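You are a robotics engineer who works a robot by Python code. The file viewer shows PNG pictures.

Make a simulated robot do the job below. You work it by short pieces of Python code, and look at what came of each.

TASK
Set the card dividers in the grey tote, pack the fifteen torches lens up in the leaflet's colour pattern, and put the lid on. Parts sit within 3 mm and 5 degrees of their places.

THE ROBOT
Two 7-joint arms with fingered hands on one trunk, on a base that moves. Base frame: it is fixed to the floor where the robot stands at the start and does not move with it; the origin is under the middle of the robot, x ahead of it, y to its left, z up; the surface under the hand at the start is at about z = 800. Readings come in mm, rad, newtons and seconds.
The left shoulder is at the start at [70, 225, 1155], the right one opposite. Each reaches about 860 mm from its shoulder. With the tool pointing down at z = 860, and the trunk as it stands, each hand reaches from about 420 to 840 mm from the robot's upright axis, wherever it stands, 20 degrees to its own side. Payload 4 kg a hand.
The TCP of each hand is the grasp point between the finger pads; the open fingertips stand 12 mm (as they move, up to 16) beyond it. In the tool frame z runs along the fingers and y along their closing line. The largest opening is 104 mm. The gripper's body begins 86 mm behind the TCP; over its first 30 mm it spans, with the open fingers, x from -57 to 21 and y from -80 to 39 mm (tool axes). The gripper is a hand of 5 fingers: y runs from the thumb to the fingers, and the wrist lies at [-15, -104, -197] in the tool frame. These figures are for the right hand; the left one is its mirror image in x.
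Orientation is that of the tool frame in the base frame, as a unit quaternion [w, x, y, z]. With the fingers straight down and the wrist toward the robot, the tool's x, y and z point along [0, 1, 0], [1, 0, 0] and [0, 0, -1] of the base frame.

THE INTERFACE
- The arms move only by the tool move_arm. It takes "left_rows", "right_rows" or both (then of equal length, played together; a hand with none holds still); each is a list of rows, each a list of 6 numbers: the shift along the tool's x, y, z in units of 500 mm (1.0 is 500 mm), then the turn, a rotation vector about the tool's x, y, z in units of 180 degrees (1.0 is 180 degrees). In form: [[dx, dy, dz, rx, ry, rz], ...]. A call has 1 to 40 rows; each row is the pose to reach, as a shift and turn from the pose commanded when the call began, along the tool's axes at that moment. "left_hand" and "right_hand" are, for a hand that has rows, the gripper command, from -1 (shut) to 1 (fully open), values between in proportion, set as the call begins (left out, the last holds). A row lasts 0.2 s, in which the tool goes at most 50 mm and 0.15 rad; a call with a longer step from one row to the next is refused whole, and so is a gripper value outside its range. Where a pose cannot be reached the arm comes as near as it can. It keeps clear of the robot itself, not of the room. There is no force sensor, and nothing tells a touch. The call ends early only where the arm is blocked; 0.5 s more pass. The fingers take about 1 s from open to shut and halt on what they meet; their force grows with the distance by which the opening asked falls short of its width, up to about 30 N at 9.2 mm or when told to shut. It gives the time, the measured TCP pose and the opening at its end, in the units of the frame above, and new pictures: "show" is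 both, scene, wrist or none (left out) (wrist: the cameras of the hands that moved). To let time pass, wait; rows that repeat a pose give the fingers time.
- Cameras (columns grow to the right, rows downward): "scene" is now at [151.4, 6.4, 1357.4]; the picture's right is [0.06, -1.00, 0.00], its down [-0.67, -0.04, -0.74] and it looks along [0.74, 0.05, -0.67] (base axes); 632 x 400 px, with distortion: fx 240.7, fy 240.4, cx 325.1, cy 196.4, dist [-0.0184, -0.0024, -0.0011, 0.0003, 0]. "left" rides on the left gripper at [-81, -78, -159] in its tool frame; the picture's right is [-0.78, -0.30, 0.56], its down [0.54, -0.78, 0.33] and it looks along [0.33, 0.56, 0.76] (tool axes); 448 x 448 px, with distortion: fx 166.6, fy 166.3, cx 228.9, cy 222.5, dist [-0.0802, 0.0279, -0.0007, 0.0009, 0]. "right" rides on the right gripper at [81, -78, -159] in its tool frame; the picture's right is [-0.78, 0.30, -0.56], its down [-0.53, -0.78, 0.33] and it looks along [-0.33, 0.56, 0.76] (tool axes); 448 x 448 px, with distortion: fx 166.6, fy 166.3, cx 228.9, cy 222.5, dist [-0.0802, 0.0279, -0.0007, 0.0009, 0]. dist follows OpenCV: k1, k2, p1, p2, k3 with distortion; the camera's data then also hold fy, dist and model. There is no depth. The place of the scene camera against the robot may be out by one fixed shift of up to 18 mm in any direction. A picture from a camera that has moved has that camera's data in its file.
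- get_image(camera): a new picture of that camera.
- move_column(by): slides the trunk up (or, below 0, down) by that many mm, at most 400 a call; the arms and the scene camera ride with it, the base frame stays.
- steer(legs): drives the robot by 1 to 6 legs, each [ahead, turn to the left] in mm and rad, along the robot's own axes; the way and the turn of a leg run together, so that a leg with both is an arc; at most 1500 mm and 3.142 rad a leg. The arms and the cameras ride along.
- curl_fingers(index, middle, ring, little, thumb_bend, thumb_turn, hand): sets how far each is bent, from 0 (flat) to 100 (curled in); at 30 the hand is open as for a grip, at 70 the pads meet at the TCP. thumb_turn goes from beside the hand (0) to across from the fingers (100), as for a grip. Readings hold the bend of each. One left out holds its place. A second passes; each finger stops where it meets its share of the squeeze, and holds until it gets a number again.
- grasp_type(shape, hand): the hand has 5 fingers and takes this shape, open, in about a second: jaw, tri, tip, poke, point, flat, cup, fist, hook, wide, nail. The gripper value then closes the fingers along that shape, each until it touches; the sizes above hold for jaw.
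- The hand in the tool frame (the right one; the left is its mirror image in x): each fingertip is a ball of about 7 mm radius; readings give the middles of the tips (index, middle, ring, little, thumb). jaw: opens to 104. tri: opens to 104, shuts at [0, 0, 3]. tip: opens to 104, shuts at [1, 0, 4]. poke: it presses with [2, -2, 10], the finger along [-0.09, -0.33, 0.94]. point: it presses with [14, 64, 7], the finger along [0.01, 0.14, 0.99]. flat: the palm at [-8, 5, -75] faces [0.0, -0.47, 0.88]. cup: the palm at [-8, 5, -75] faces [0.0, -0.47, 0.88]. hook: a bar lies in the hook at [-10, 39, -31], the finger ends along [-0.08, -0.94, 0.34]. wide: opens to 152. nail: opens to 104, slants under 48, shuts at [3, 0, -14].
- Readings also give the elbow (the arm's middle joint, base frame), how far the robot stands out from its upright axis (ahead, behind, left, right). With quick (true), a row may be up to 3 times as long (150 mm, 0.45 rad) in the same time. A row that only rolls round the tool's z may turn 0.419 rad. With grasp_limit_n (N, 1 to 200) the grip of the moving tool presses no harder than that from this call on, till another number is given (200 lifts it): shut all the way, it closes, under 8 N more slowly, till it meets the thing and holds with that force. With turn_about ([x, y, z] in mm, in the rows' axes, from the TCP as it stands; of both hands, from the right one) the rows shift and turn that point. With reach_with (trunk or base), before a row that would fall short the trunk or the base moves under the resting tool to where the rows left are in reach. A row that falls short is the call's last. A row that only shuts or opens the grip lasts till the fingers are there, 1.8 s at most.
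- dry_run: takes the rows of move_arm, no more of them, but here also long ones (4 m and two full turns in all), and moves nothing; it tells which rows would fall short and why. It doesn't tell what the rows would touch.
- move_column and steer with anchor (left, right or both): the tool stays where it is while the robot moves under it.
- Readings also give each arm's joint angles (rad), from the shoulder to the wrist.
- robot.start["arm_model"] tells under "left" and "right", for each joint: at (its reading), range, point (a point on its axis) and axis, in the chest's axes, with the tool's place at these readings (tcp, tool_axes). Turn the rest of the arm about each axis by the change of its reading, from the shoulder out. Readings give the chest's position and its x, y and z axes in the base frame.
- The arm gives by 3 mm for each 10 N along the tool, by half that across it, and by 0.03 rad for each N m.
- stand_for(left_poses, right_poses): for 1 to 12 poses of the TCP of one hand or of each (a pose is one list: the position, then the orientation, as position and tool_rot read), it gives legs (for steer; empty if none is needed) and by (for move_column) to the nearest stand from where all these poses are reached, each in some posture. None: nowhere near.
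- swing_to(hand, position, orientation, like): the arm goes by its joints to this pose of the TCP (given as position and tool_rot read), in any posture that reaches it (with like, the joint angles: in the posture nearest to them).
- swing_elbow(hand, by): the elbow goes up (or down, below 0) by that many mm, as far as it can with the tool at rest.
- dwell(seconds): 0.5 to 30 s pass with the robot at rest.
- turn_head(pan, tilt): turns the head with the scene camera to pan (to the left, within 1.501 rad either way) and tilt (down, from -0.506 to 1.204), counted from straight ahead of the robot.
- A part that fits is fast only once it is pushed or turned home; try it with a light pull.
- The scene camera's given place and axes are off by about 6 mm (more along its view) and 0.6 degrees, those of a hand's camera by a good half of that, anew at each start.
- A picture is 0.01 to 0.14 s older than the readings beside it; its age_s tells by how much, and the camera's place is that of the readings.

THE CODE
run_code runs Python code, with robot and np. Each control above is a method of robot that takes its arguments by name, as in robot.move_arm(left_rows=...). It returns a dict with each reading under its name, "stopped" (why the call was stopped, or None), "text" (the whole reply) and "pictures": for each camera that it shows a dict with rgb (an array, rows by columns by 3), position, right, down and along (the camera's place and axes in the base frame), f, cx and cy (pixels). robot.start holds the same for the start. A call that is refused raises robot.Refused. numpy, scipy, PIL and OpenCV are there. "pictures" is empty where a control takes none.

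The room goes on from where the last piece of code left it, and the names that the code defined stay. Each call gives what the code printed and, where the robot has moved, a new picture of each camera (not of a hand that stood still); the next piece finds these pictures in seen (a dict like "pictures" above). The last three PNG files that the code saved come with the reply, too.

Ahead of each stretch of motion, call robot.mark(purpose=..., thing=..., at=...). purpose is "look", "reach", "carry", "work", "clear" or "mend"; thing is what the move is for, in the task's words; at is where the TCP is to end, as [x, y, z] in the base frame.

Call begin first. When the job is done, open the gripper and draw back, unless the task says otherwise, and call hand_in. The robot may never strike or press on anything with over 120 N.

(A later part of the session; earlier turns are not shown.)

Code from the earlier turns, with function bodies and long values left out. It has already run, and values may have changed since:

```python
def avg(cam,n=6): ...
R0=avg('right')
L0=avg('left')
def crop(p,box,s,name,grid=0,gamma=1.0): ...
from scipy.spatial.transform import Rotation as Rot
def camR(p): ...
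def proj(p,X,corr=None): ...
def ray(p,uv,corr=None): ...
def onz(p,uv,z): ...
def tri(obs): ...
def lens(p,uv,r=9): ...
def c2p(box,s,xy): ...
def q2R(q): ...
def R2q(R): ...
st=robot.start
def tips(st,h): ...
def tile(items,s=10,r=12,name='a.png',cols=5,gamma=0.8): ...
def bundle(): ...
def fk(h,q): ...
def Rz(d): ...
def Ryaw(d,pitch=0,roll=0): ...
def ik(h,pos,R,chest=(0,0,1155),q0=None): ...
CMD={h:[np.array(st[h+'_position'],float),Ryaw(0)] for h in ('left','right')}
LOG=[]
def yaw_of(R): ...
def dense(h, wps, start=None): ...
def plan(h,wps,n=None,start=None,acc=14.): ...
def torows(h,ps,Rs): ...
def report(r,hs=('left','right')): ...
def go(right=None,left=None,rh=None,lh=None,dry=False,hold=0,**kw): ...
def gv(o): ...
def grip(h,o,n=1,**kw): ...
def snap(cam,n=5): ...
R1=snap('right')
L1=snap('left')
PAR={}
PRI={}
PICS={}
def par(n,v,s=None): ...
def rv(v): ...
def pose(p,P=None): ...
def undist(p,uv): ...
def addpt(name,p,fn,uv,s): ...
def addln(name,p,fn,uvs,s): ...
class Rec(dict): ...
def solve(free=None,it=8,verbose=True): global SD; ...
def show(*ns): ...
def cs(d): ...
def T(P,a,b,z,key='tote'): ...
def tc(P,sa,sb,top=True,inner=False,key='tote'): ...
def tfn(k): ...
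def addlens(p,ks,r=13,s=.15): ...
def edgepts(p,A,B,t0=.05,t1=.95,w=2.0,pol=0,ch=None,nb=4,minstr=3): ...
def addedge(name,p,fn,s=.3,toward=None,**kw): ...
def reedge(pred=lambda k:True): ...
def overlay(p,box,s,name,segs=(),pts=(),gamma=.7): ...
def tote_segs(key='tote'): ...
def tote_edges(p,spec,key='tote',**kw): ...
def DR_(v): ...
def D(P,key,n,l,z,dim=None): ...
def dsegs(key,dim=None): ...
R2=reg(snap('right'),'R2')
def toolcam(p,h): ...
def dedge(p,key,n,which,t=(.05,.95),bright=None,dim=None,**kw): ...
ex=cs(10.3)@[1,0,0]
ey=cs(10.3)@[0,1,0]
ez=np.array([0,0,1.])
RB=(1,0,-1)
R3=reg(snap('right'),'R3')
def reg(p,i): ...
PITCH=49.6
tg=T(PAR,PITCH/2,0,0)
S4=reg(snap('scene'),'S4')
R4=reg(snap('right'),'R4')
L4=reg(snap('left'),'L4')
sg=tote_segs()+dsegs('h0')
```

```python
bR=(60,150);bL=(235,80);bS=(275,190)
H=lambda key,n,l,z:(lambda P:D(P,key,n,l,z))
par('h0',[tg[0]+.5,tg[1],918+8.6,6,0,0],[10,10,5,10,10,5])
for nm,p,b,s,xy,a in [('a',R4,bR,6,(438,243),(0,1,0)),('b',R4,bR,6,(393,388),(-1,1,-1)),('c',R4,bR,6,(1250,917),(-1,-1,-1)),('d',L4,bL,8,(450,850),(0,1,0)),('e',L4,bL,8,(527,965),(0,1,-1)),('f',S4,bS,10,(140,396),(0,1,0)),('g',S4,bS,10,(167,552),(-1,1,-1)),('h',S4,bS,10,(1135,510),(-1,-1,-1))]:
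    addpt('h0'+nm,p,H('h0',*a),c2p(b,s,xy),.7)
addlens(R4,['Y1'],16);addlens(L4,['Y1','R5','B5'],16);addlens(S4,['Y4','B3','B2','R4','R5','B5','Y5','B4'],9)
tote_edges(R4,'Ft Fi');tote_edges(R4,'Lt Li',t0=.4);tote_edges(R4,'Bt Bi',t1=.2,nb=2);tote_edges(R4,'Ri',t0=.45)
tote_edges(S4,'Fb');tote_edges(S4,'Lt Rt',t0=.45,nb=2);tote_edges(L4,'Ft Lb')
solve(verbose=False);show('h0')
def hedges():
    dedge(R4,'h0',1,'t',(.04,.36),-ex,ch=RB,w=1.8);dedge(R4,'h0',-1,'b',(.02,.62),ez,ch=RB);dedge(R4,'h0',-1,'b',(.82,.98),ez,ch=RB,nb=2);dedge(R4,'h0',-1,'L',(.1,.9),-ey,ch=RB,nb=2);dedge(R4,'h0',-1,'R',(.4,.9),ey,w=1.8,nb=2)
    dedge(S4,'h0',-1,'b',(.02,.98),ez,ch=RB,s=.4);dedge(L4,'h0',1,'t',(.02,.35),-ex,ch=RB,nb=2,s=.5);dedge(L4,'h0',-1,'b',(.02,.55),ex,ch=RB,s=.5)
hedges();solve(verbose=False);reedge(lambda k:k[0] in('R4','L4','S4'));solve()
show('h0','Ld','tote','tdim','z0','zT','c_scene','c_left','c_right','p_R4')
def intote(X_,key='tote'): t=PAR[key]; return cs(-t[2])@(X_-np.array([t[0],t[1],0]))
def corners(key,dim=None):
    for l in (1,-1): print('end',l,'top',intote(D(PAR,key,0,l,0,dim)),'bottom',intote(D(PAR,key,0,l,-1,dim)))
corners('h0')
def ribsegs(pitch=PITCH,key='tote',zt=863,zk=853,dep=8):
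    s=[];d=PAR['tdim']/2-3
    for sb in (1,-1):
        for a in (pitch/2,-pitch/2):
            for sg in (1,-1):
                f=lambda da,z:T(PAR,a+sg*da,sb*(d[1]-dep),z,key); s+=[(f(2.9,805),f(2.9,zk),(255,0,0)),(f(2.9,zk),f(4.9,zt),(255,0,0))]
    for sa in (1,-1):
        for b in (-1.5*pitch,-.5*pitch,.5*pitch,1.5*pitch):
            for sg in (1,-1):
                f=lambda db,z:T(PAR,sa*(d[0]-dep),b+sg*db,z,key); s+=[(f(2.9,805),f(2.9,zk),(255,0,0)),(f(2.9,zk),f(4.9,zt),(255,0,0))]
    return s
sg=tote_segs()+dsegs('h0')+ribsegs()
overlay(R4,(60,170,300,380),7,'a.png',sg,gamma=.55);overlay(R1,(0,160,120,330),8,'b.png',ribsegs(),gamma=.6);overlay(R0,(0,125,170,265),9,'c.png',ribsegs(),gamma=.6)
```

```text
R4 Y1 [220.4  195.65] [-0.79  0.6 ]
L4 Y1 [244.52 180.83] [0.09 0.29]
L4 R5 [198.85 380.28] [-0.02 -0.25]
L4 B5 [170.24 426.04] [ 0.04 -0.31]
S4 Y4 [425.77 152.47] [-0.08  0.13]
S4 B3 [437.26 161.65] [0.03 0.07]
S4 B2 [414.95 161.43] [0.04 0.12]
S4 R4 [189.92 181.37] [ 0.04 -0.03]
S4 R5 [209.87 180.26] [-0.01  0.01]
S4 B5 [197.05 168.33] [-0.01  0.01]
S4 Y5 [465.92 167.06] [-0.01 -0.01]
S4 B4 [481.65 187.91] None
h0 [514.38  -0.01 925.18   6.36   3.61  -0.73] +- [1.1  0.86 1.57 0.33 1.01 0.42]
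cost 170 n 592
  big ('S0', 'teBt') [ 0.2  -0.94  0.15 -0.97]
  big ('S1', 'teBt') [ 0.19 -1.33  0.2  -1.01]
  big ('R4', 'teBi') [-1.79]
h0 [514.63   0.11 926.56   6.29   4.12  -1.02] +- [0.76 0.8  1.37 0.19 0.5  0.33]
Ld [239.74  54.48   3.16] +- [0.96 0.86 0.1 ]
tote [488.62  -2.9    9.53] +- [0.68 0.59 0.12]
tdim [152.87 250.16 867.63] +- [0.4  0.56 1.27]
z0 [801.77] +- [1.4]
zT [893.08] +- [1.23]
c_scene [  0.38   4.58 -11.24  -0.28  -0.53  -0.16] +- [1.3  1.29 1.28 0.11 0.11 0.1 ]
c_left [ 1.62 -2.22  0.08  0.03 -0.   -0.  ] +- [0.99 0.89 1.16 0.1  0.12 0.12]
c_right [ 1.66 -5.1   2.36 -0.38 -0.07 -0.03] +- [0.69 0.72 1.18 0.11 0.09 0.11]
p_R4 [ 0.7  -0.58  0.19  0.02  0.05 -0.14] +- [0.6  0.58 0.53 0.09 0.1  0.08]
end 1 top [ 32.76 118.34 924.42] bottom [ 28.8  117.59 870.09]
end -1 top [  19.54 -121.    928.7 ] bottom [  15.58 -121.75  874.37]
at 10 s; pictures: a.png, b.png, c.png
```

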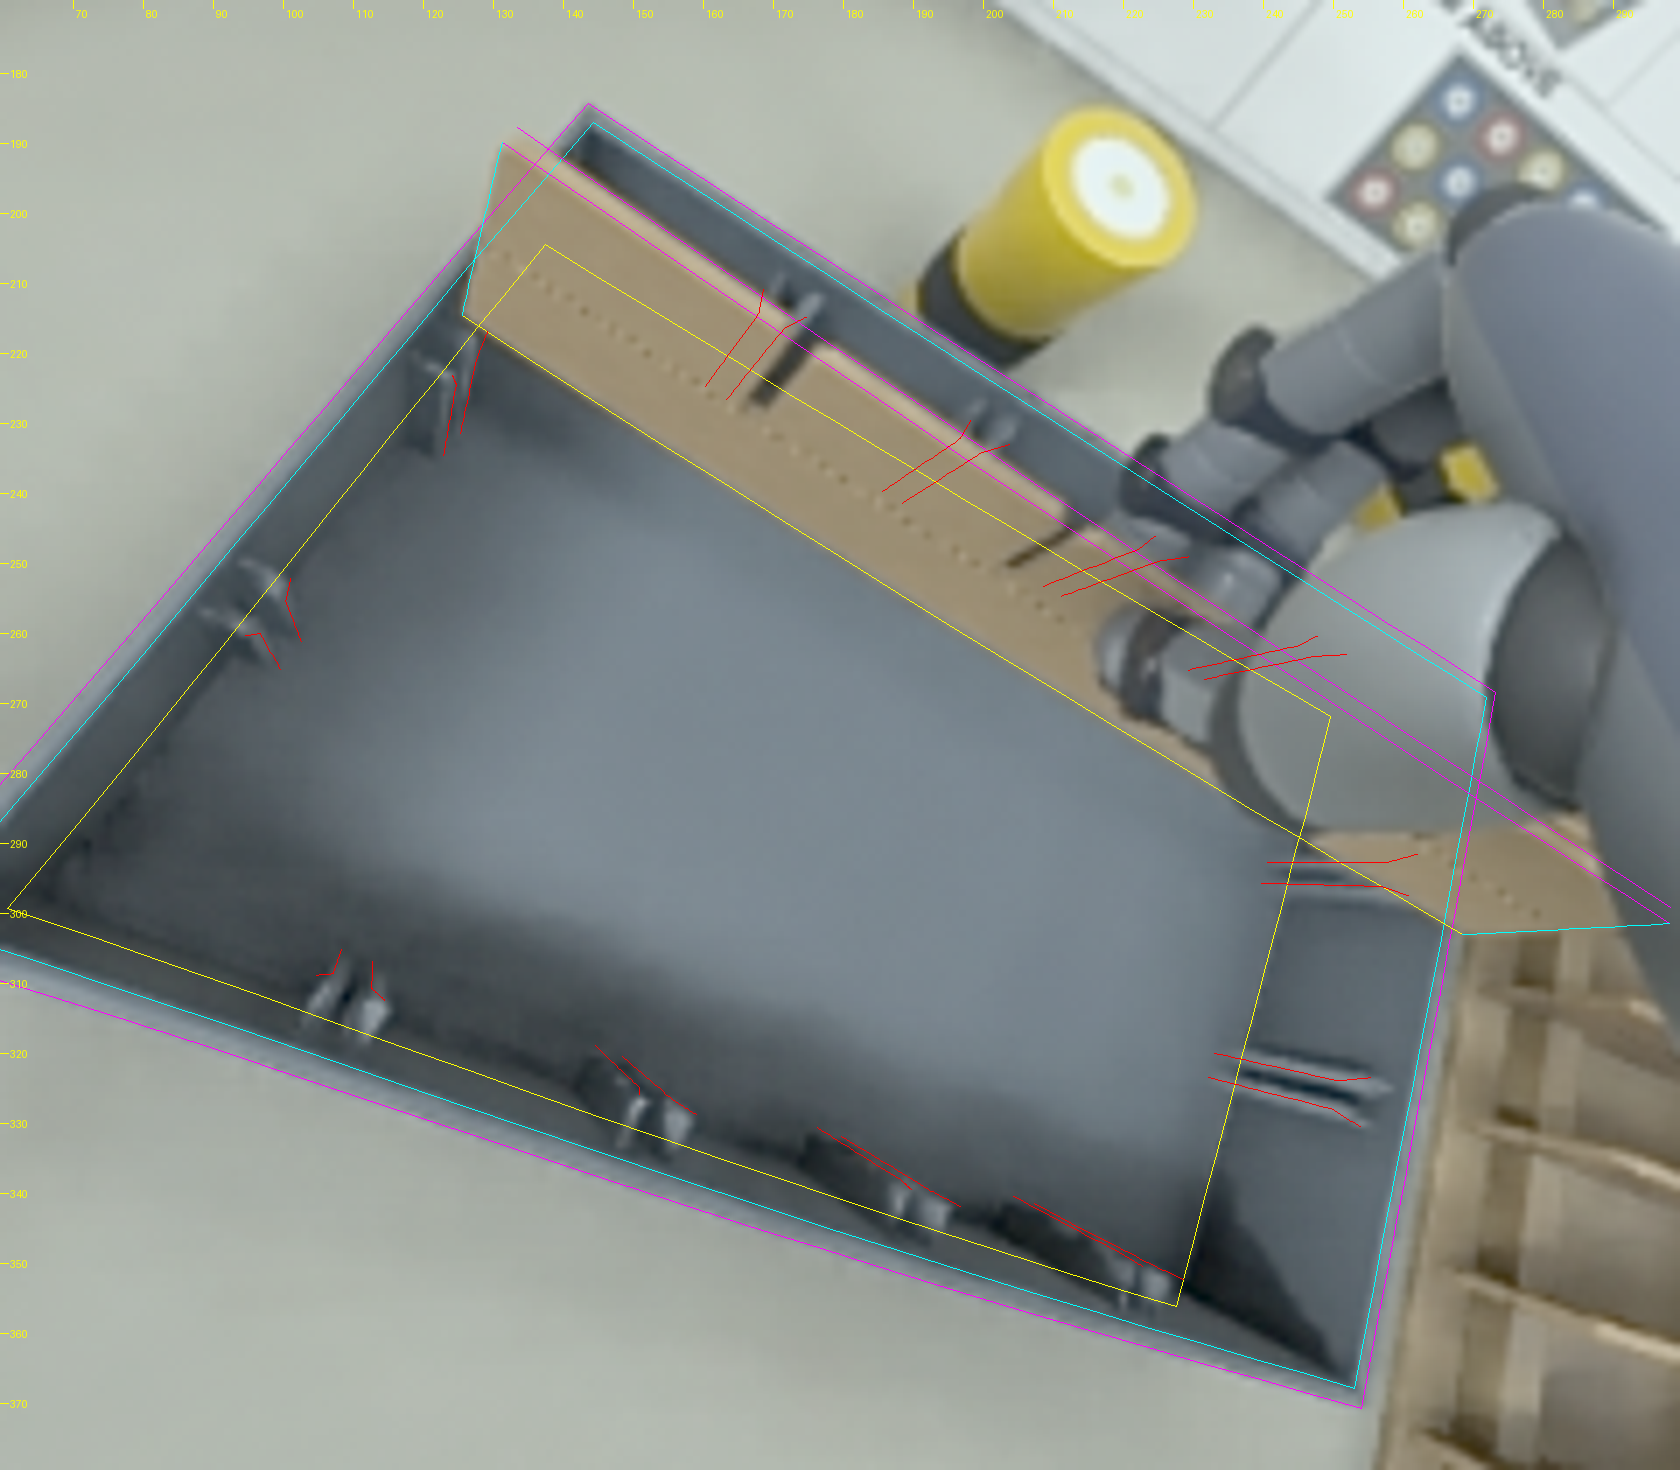

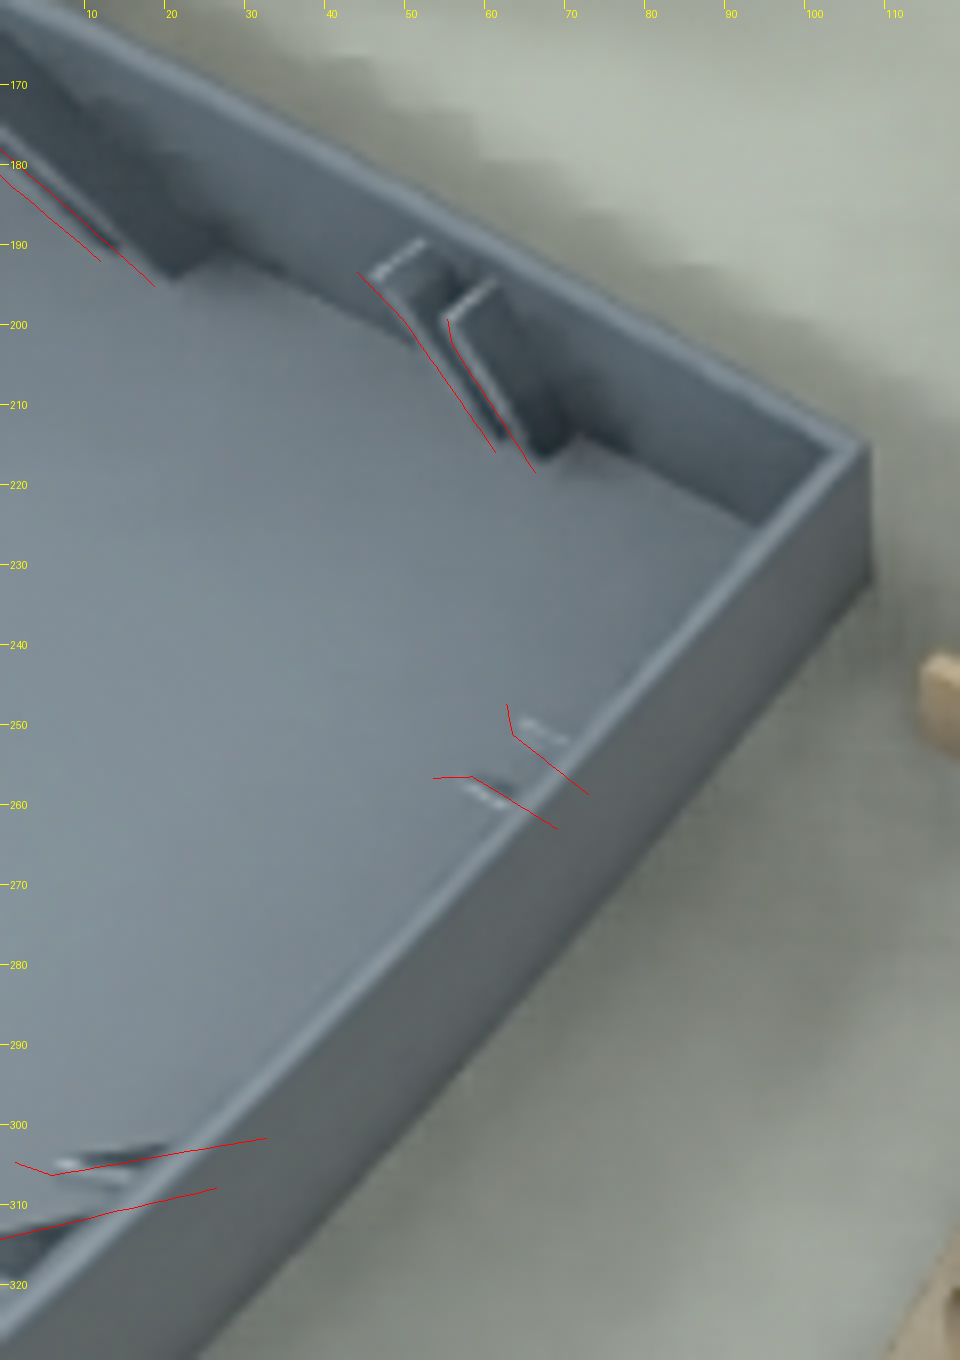

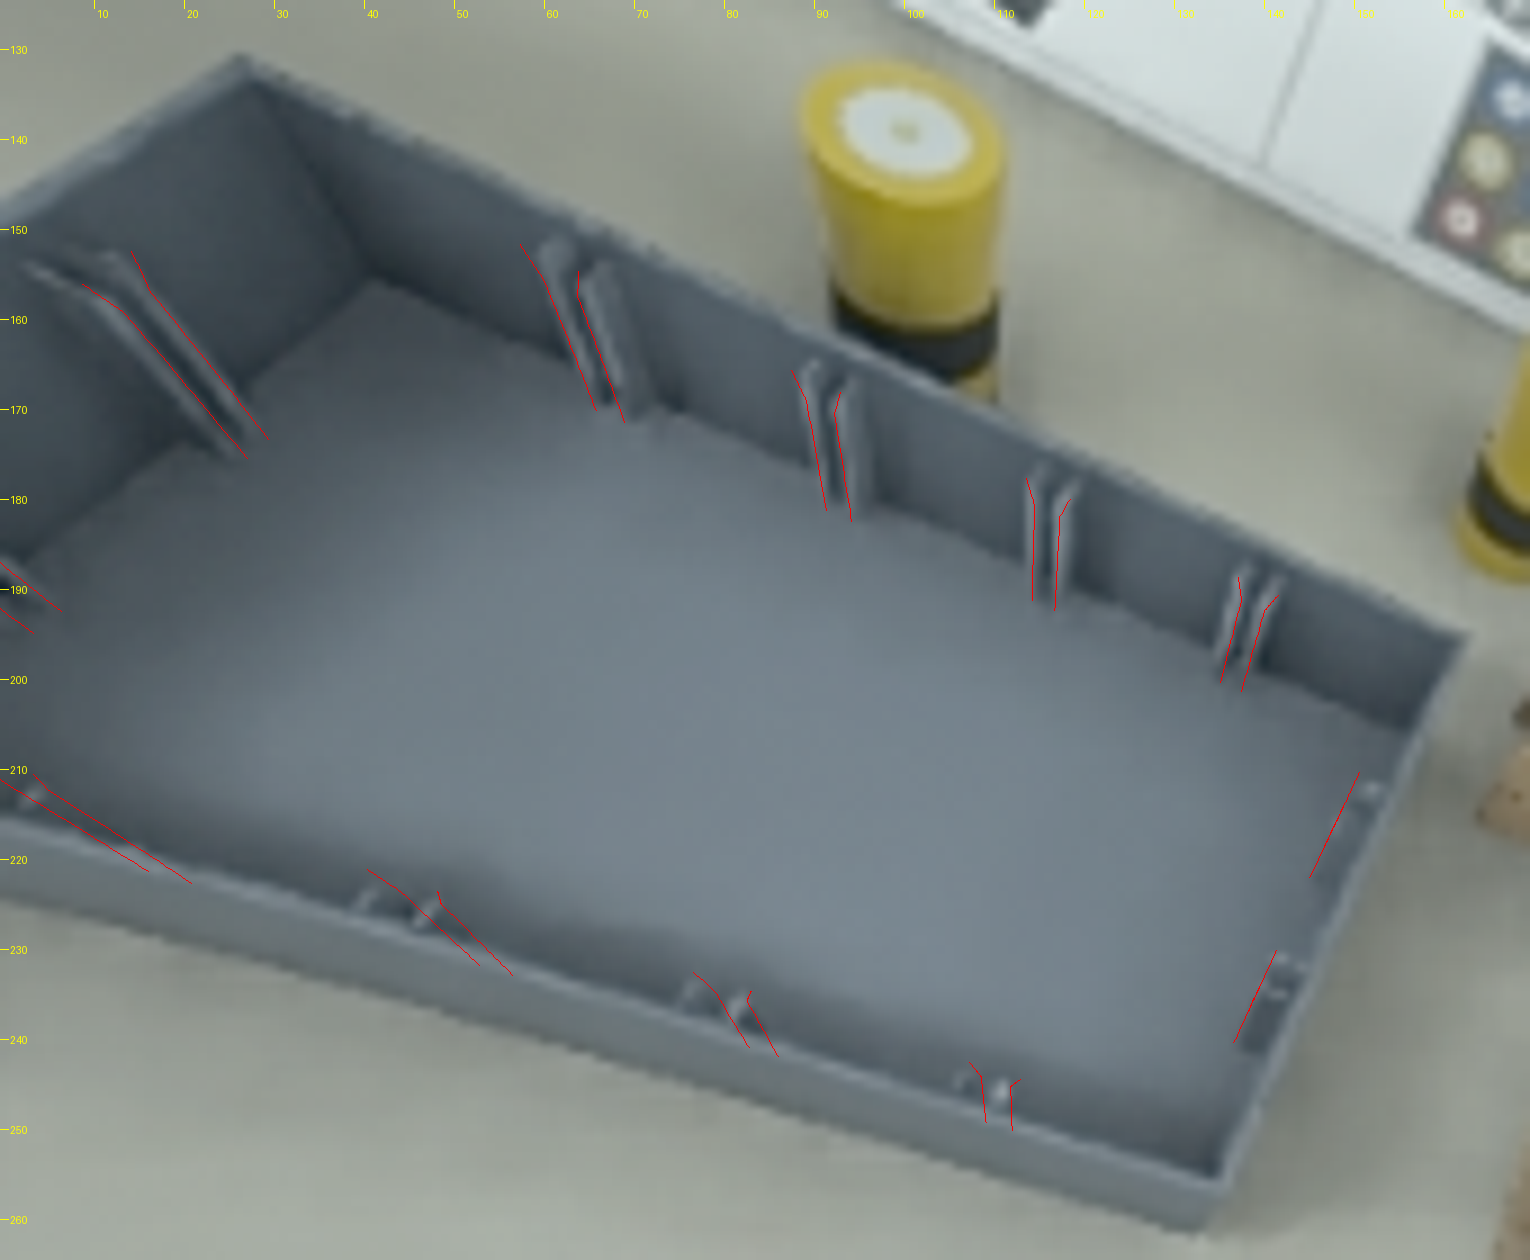

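```python
def aim(key,a,b,ztop,dyaw=0,h='right',gain=1.):
    v=PAR[key]; Rd=DR_(v); Rt=cs(PAR['tote'][2]+dyaw); dR=Rt@Rd.T
    return T(PAR,a,b,ztop)+dR@(CMD[h][0]-v[:3]), dR@CMD[h][1]
def held_after(key,new,old,h='right'):
    v=PAR[key]; dR=CMD[h][1]@old[1].T; p=CMD[h][0]+dR@(v[:3]-old[0]); e=Rot.from_matrix(dR@DR_(v)).as_euler('ZYX',degrees=True)
    par(new,[*p,*e],[5,5,3,5,5,3])
old=[c.copy() for c in CMD['right']]
p,R=aim('h0',PITCH/2,0,869.5+54.5); print(p)
r=go(right=[(p,R,0,8)])
held_after('h0','h0b',old)
S5=reg(snap('scene'),'S5');R5=reg(snap('right'),'R5');L5=reg(snap('left'),'L5')
def fit_long(key,Sp,Rp,Lp,front=False):
    addlens(Rp,['Y1'],16);addlens(Lp,['Y1','R5','B5'],16);addlens(Sp,['Y4','B3','R4','R5','B5'],9)
    tote_edges(Rp,'Ft Fi');tote_edges(Rp,'Lt Li',t0=.7 if front else .4,nb=2);tote_edges(Rp,'Bt',t1=.2,nb=2);tote_edges(Rp,'Ri',t0=.75 if front else .45,nb=2)
    tote_edges(Sp,'Fb');tote_edges(Sp,'Lt Rt',t0=.75 if front else .45,nb=2);tote_edges(Lp,'Ft Lb')
    solve(verbose=False,it=3)
    dedge(Rp,key,1,'t',(.04,.36),-ex,ch=RB,w=2.5);dedge(Rp,key,-1,'b',(.02,.62),ez,ch=RB,w=2.5);dedge(Rp,key,-1,'b',(.82,.98),ez,ch=RB,nb=2,w=2.5);dedge(Rp,key,-1,'L',(.1,.9),-ey,ch=RB,nb=2,w=2.5);dedge(Rp,key,-1,'R',(.4,.9),ey,w=1.8,nb=2)
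    dedge(Sp,key,-1,'b',(.02,.98),ez,ch=RB,s=.4);dedge(Sp,key,-1,'L',(.1,.9),-ey,ch=RB,s=.4,nb=2);dedge(Lp,key,1,'t',(.02,.35),-ex,ch=RB,nb=2,s=.5);dedge(Lp,key,-1,'t',(.02,.35),ex,ch=RB,s=.5,nb=2)
    solve(verbose=False,it=3);reedge(lambda k:k[0] in(Sp['id'],Rp['id'],Lp['id']));solve()
    show(key,'Ld','tote');corners(key,'Ld')
    sg=tote_segs()+dsegs(key)
    overlay(Rp,(60,170,300,380),7,'a.png',sg,gamma=.55);overlay(Lp,(235,80,375,230),8,'b.png',sg);overlay(Sp,(275,205,410,305),10,'c.png',sg)
fit_long('h0b',S5,R5,L5)
```

```text
[512.31   2.26 915.4 ]
5 rows
right t 11.0 pos [512.5, 3.9, 914.7] yaw 12.55 err [ 0.19  1.64 -0.7 ] [ 0.21  0.03 -0.1 ] open 0.0
R5 Y1 [221.51 199.86] [-0.61  0.77]
L5 Y1 [244.52 180.83] [0.04 0.23]
L5 R5 [198.77 380.11] [-0.13 -0.2 ]
L5 B5 [170.18 425.85] [-0.04 -0.21]
S5 Y4 [425.66 152.77] [ 0.04 -0.07]
S5 B3 [437.14 161.92] [0.16 0.04]
S5 R4 [190.07 181.61] [-0.01 -0.02]
S5 R5 [209.99 180.5 ] [0.07 0.02]
S5 B5 [197.16 168.58] [ 0.12 -0.02]
cost 193 n 666
  big ('S0', 'teBt') [ 0.19 -0.95  0.14 -0.98]
  big ('S1', 'teBt') [ 0.18 -1.34  0.18 -1.03]
  big ('R4', 'teBi') [-1.76]
h0b [514.33   0.99 924.46   9.18  -0.27   0.24] +- [0.72 0.85 1.2  0.22 0.48 0.44]
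Ld [239.95  55.01   3.19] +- [0.91 0.79 0.1 ]
tote [488.66  -3.05   9.56] +- [0.65 0.56 0.11]
end 1 top [ 26.76 119.69 924.97] bottom [ 27.02 119.92 869.97]
end -1 top [  25.2  -120.25  923.95] bottom [  25.46 -120.02  868.94]
at 11 s; pictures: scene, right, a.png, b.png, c.png
```

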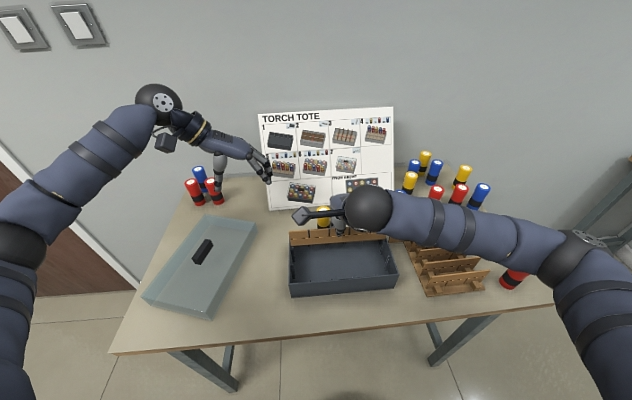

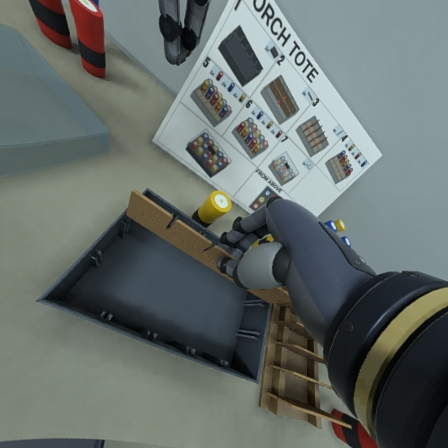

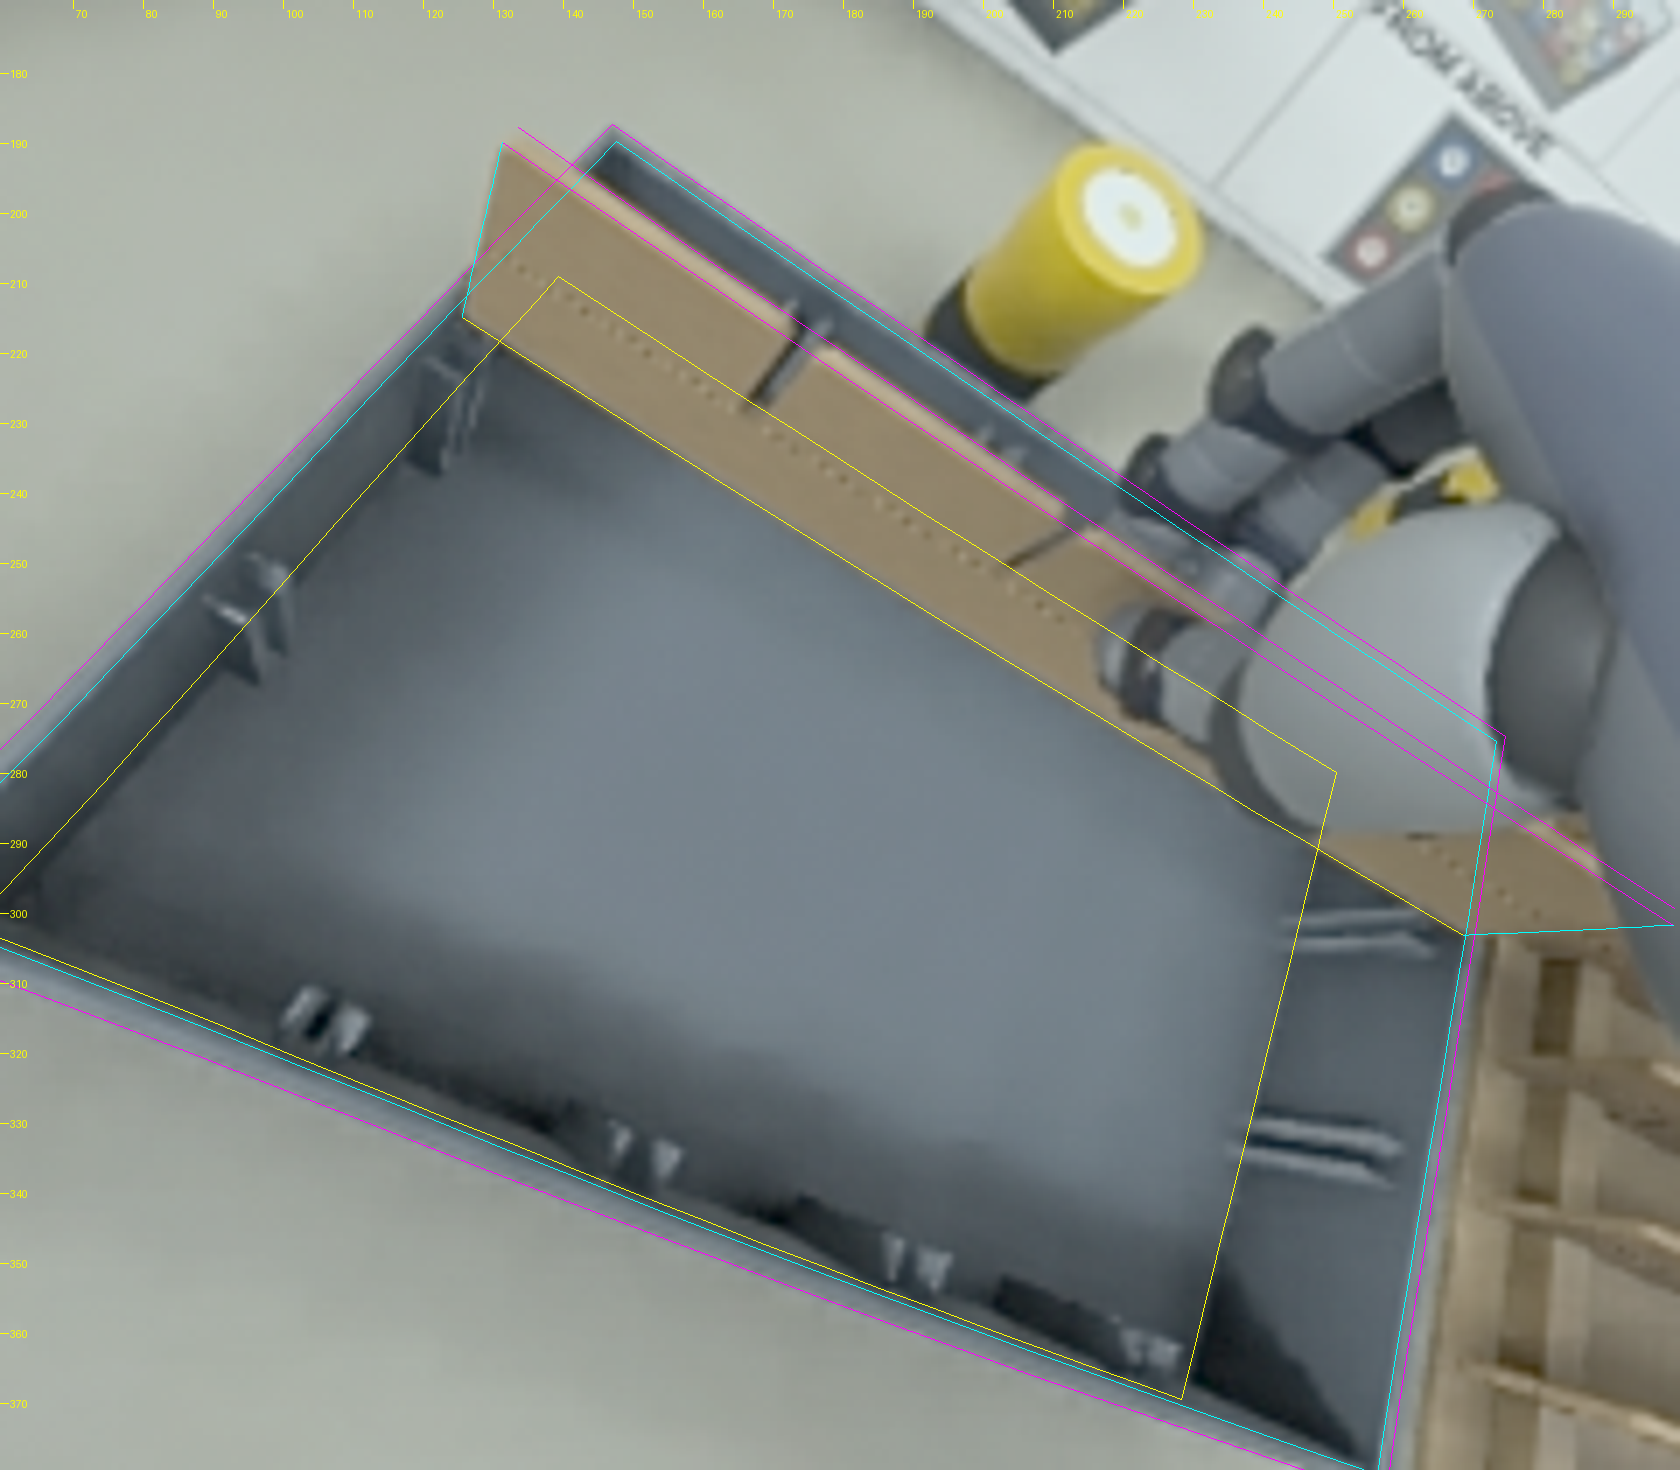

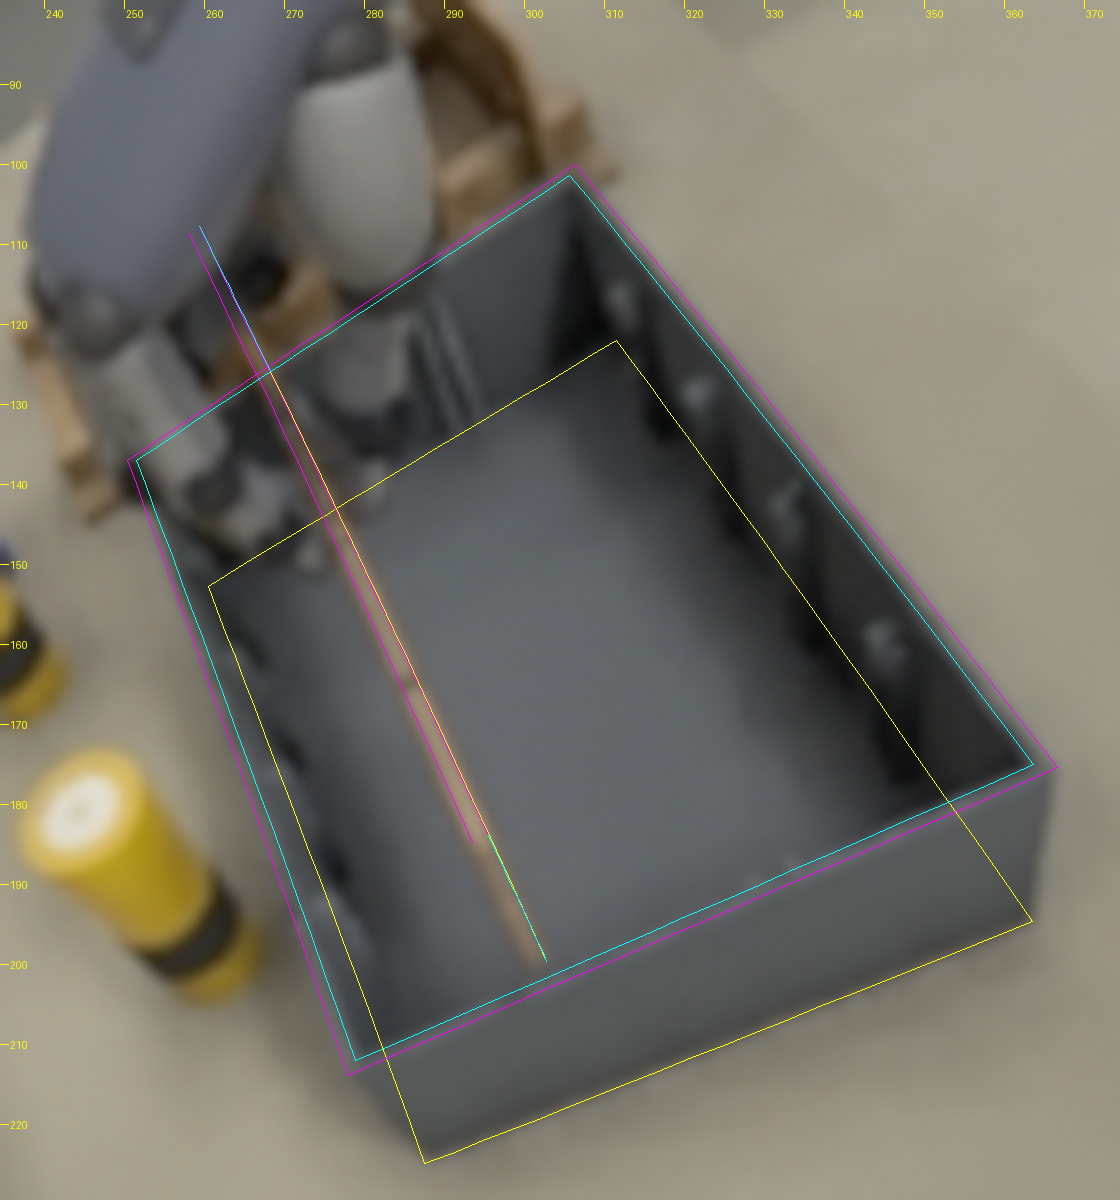

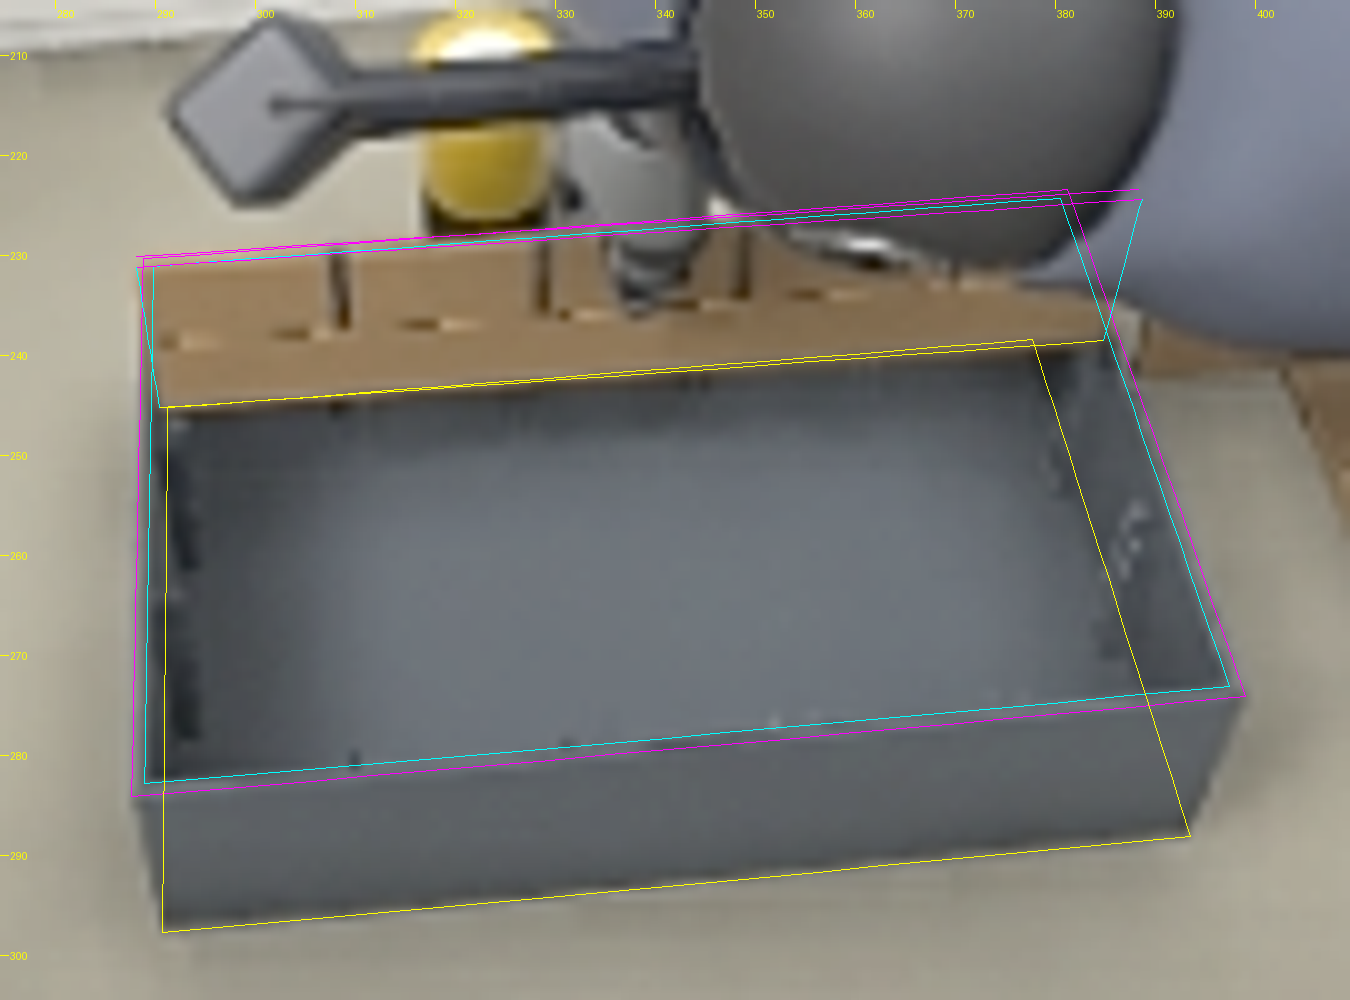

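```python
old=[c.copy() for c in CMD['right']]
p1,Rg=aim('h0b',PITCH/2,0,921); p2,_=aim('h0b',PITCH/2,0,902)
r=go(right=[(p1,Rg,1.5,3),(p2,Rg,0,6)])
held_after('h0b','h0c',old)
R6=reg(snap('right'),'R6');L6=reg(snap('left'),'L6')
tote_edges(R6,'Ft Fi');tote_edges(R6,'Lt Li',t0=.4,nb=2);tote_edges(R6,'Ri',t0=.45,nb=2);addlens(R6,['Y1'],16);solve(free=['p_R6'])
sg=tote_segs()+dsegs('h0c')
overlay(R6,(60,160,300,380),7,'a.png',sg,gamma=.55);overlay(L6,(235,80,375,230),8,'b.png',sg); show('p_R6')
```

```text
5 rows
right t 12.3 pos [510.4, 1.7, 892.5] yaw 12.99 err [-0.65 -0.58 -0.44] [-0.11 -0.03 -0.08] open 0.0
R6 Y1 [231.41 191.84] [-0.69 -0.18]
cost 13 n 16
p_R6 [ 0.94 -0.19  0.26 -0.05  0.04 -0.09] +- [0.41 0.3  0.17 0.08 0.09 0.06]
at 12 s; pictures: scene, right, a.png, b.png
```

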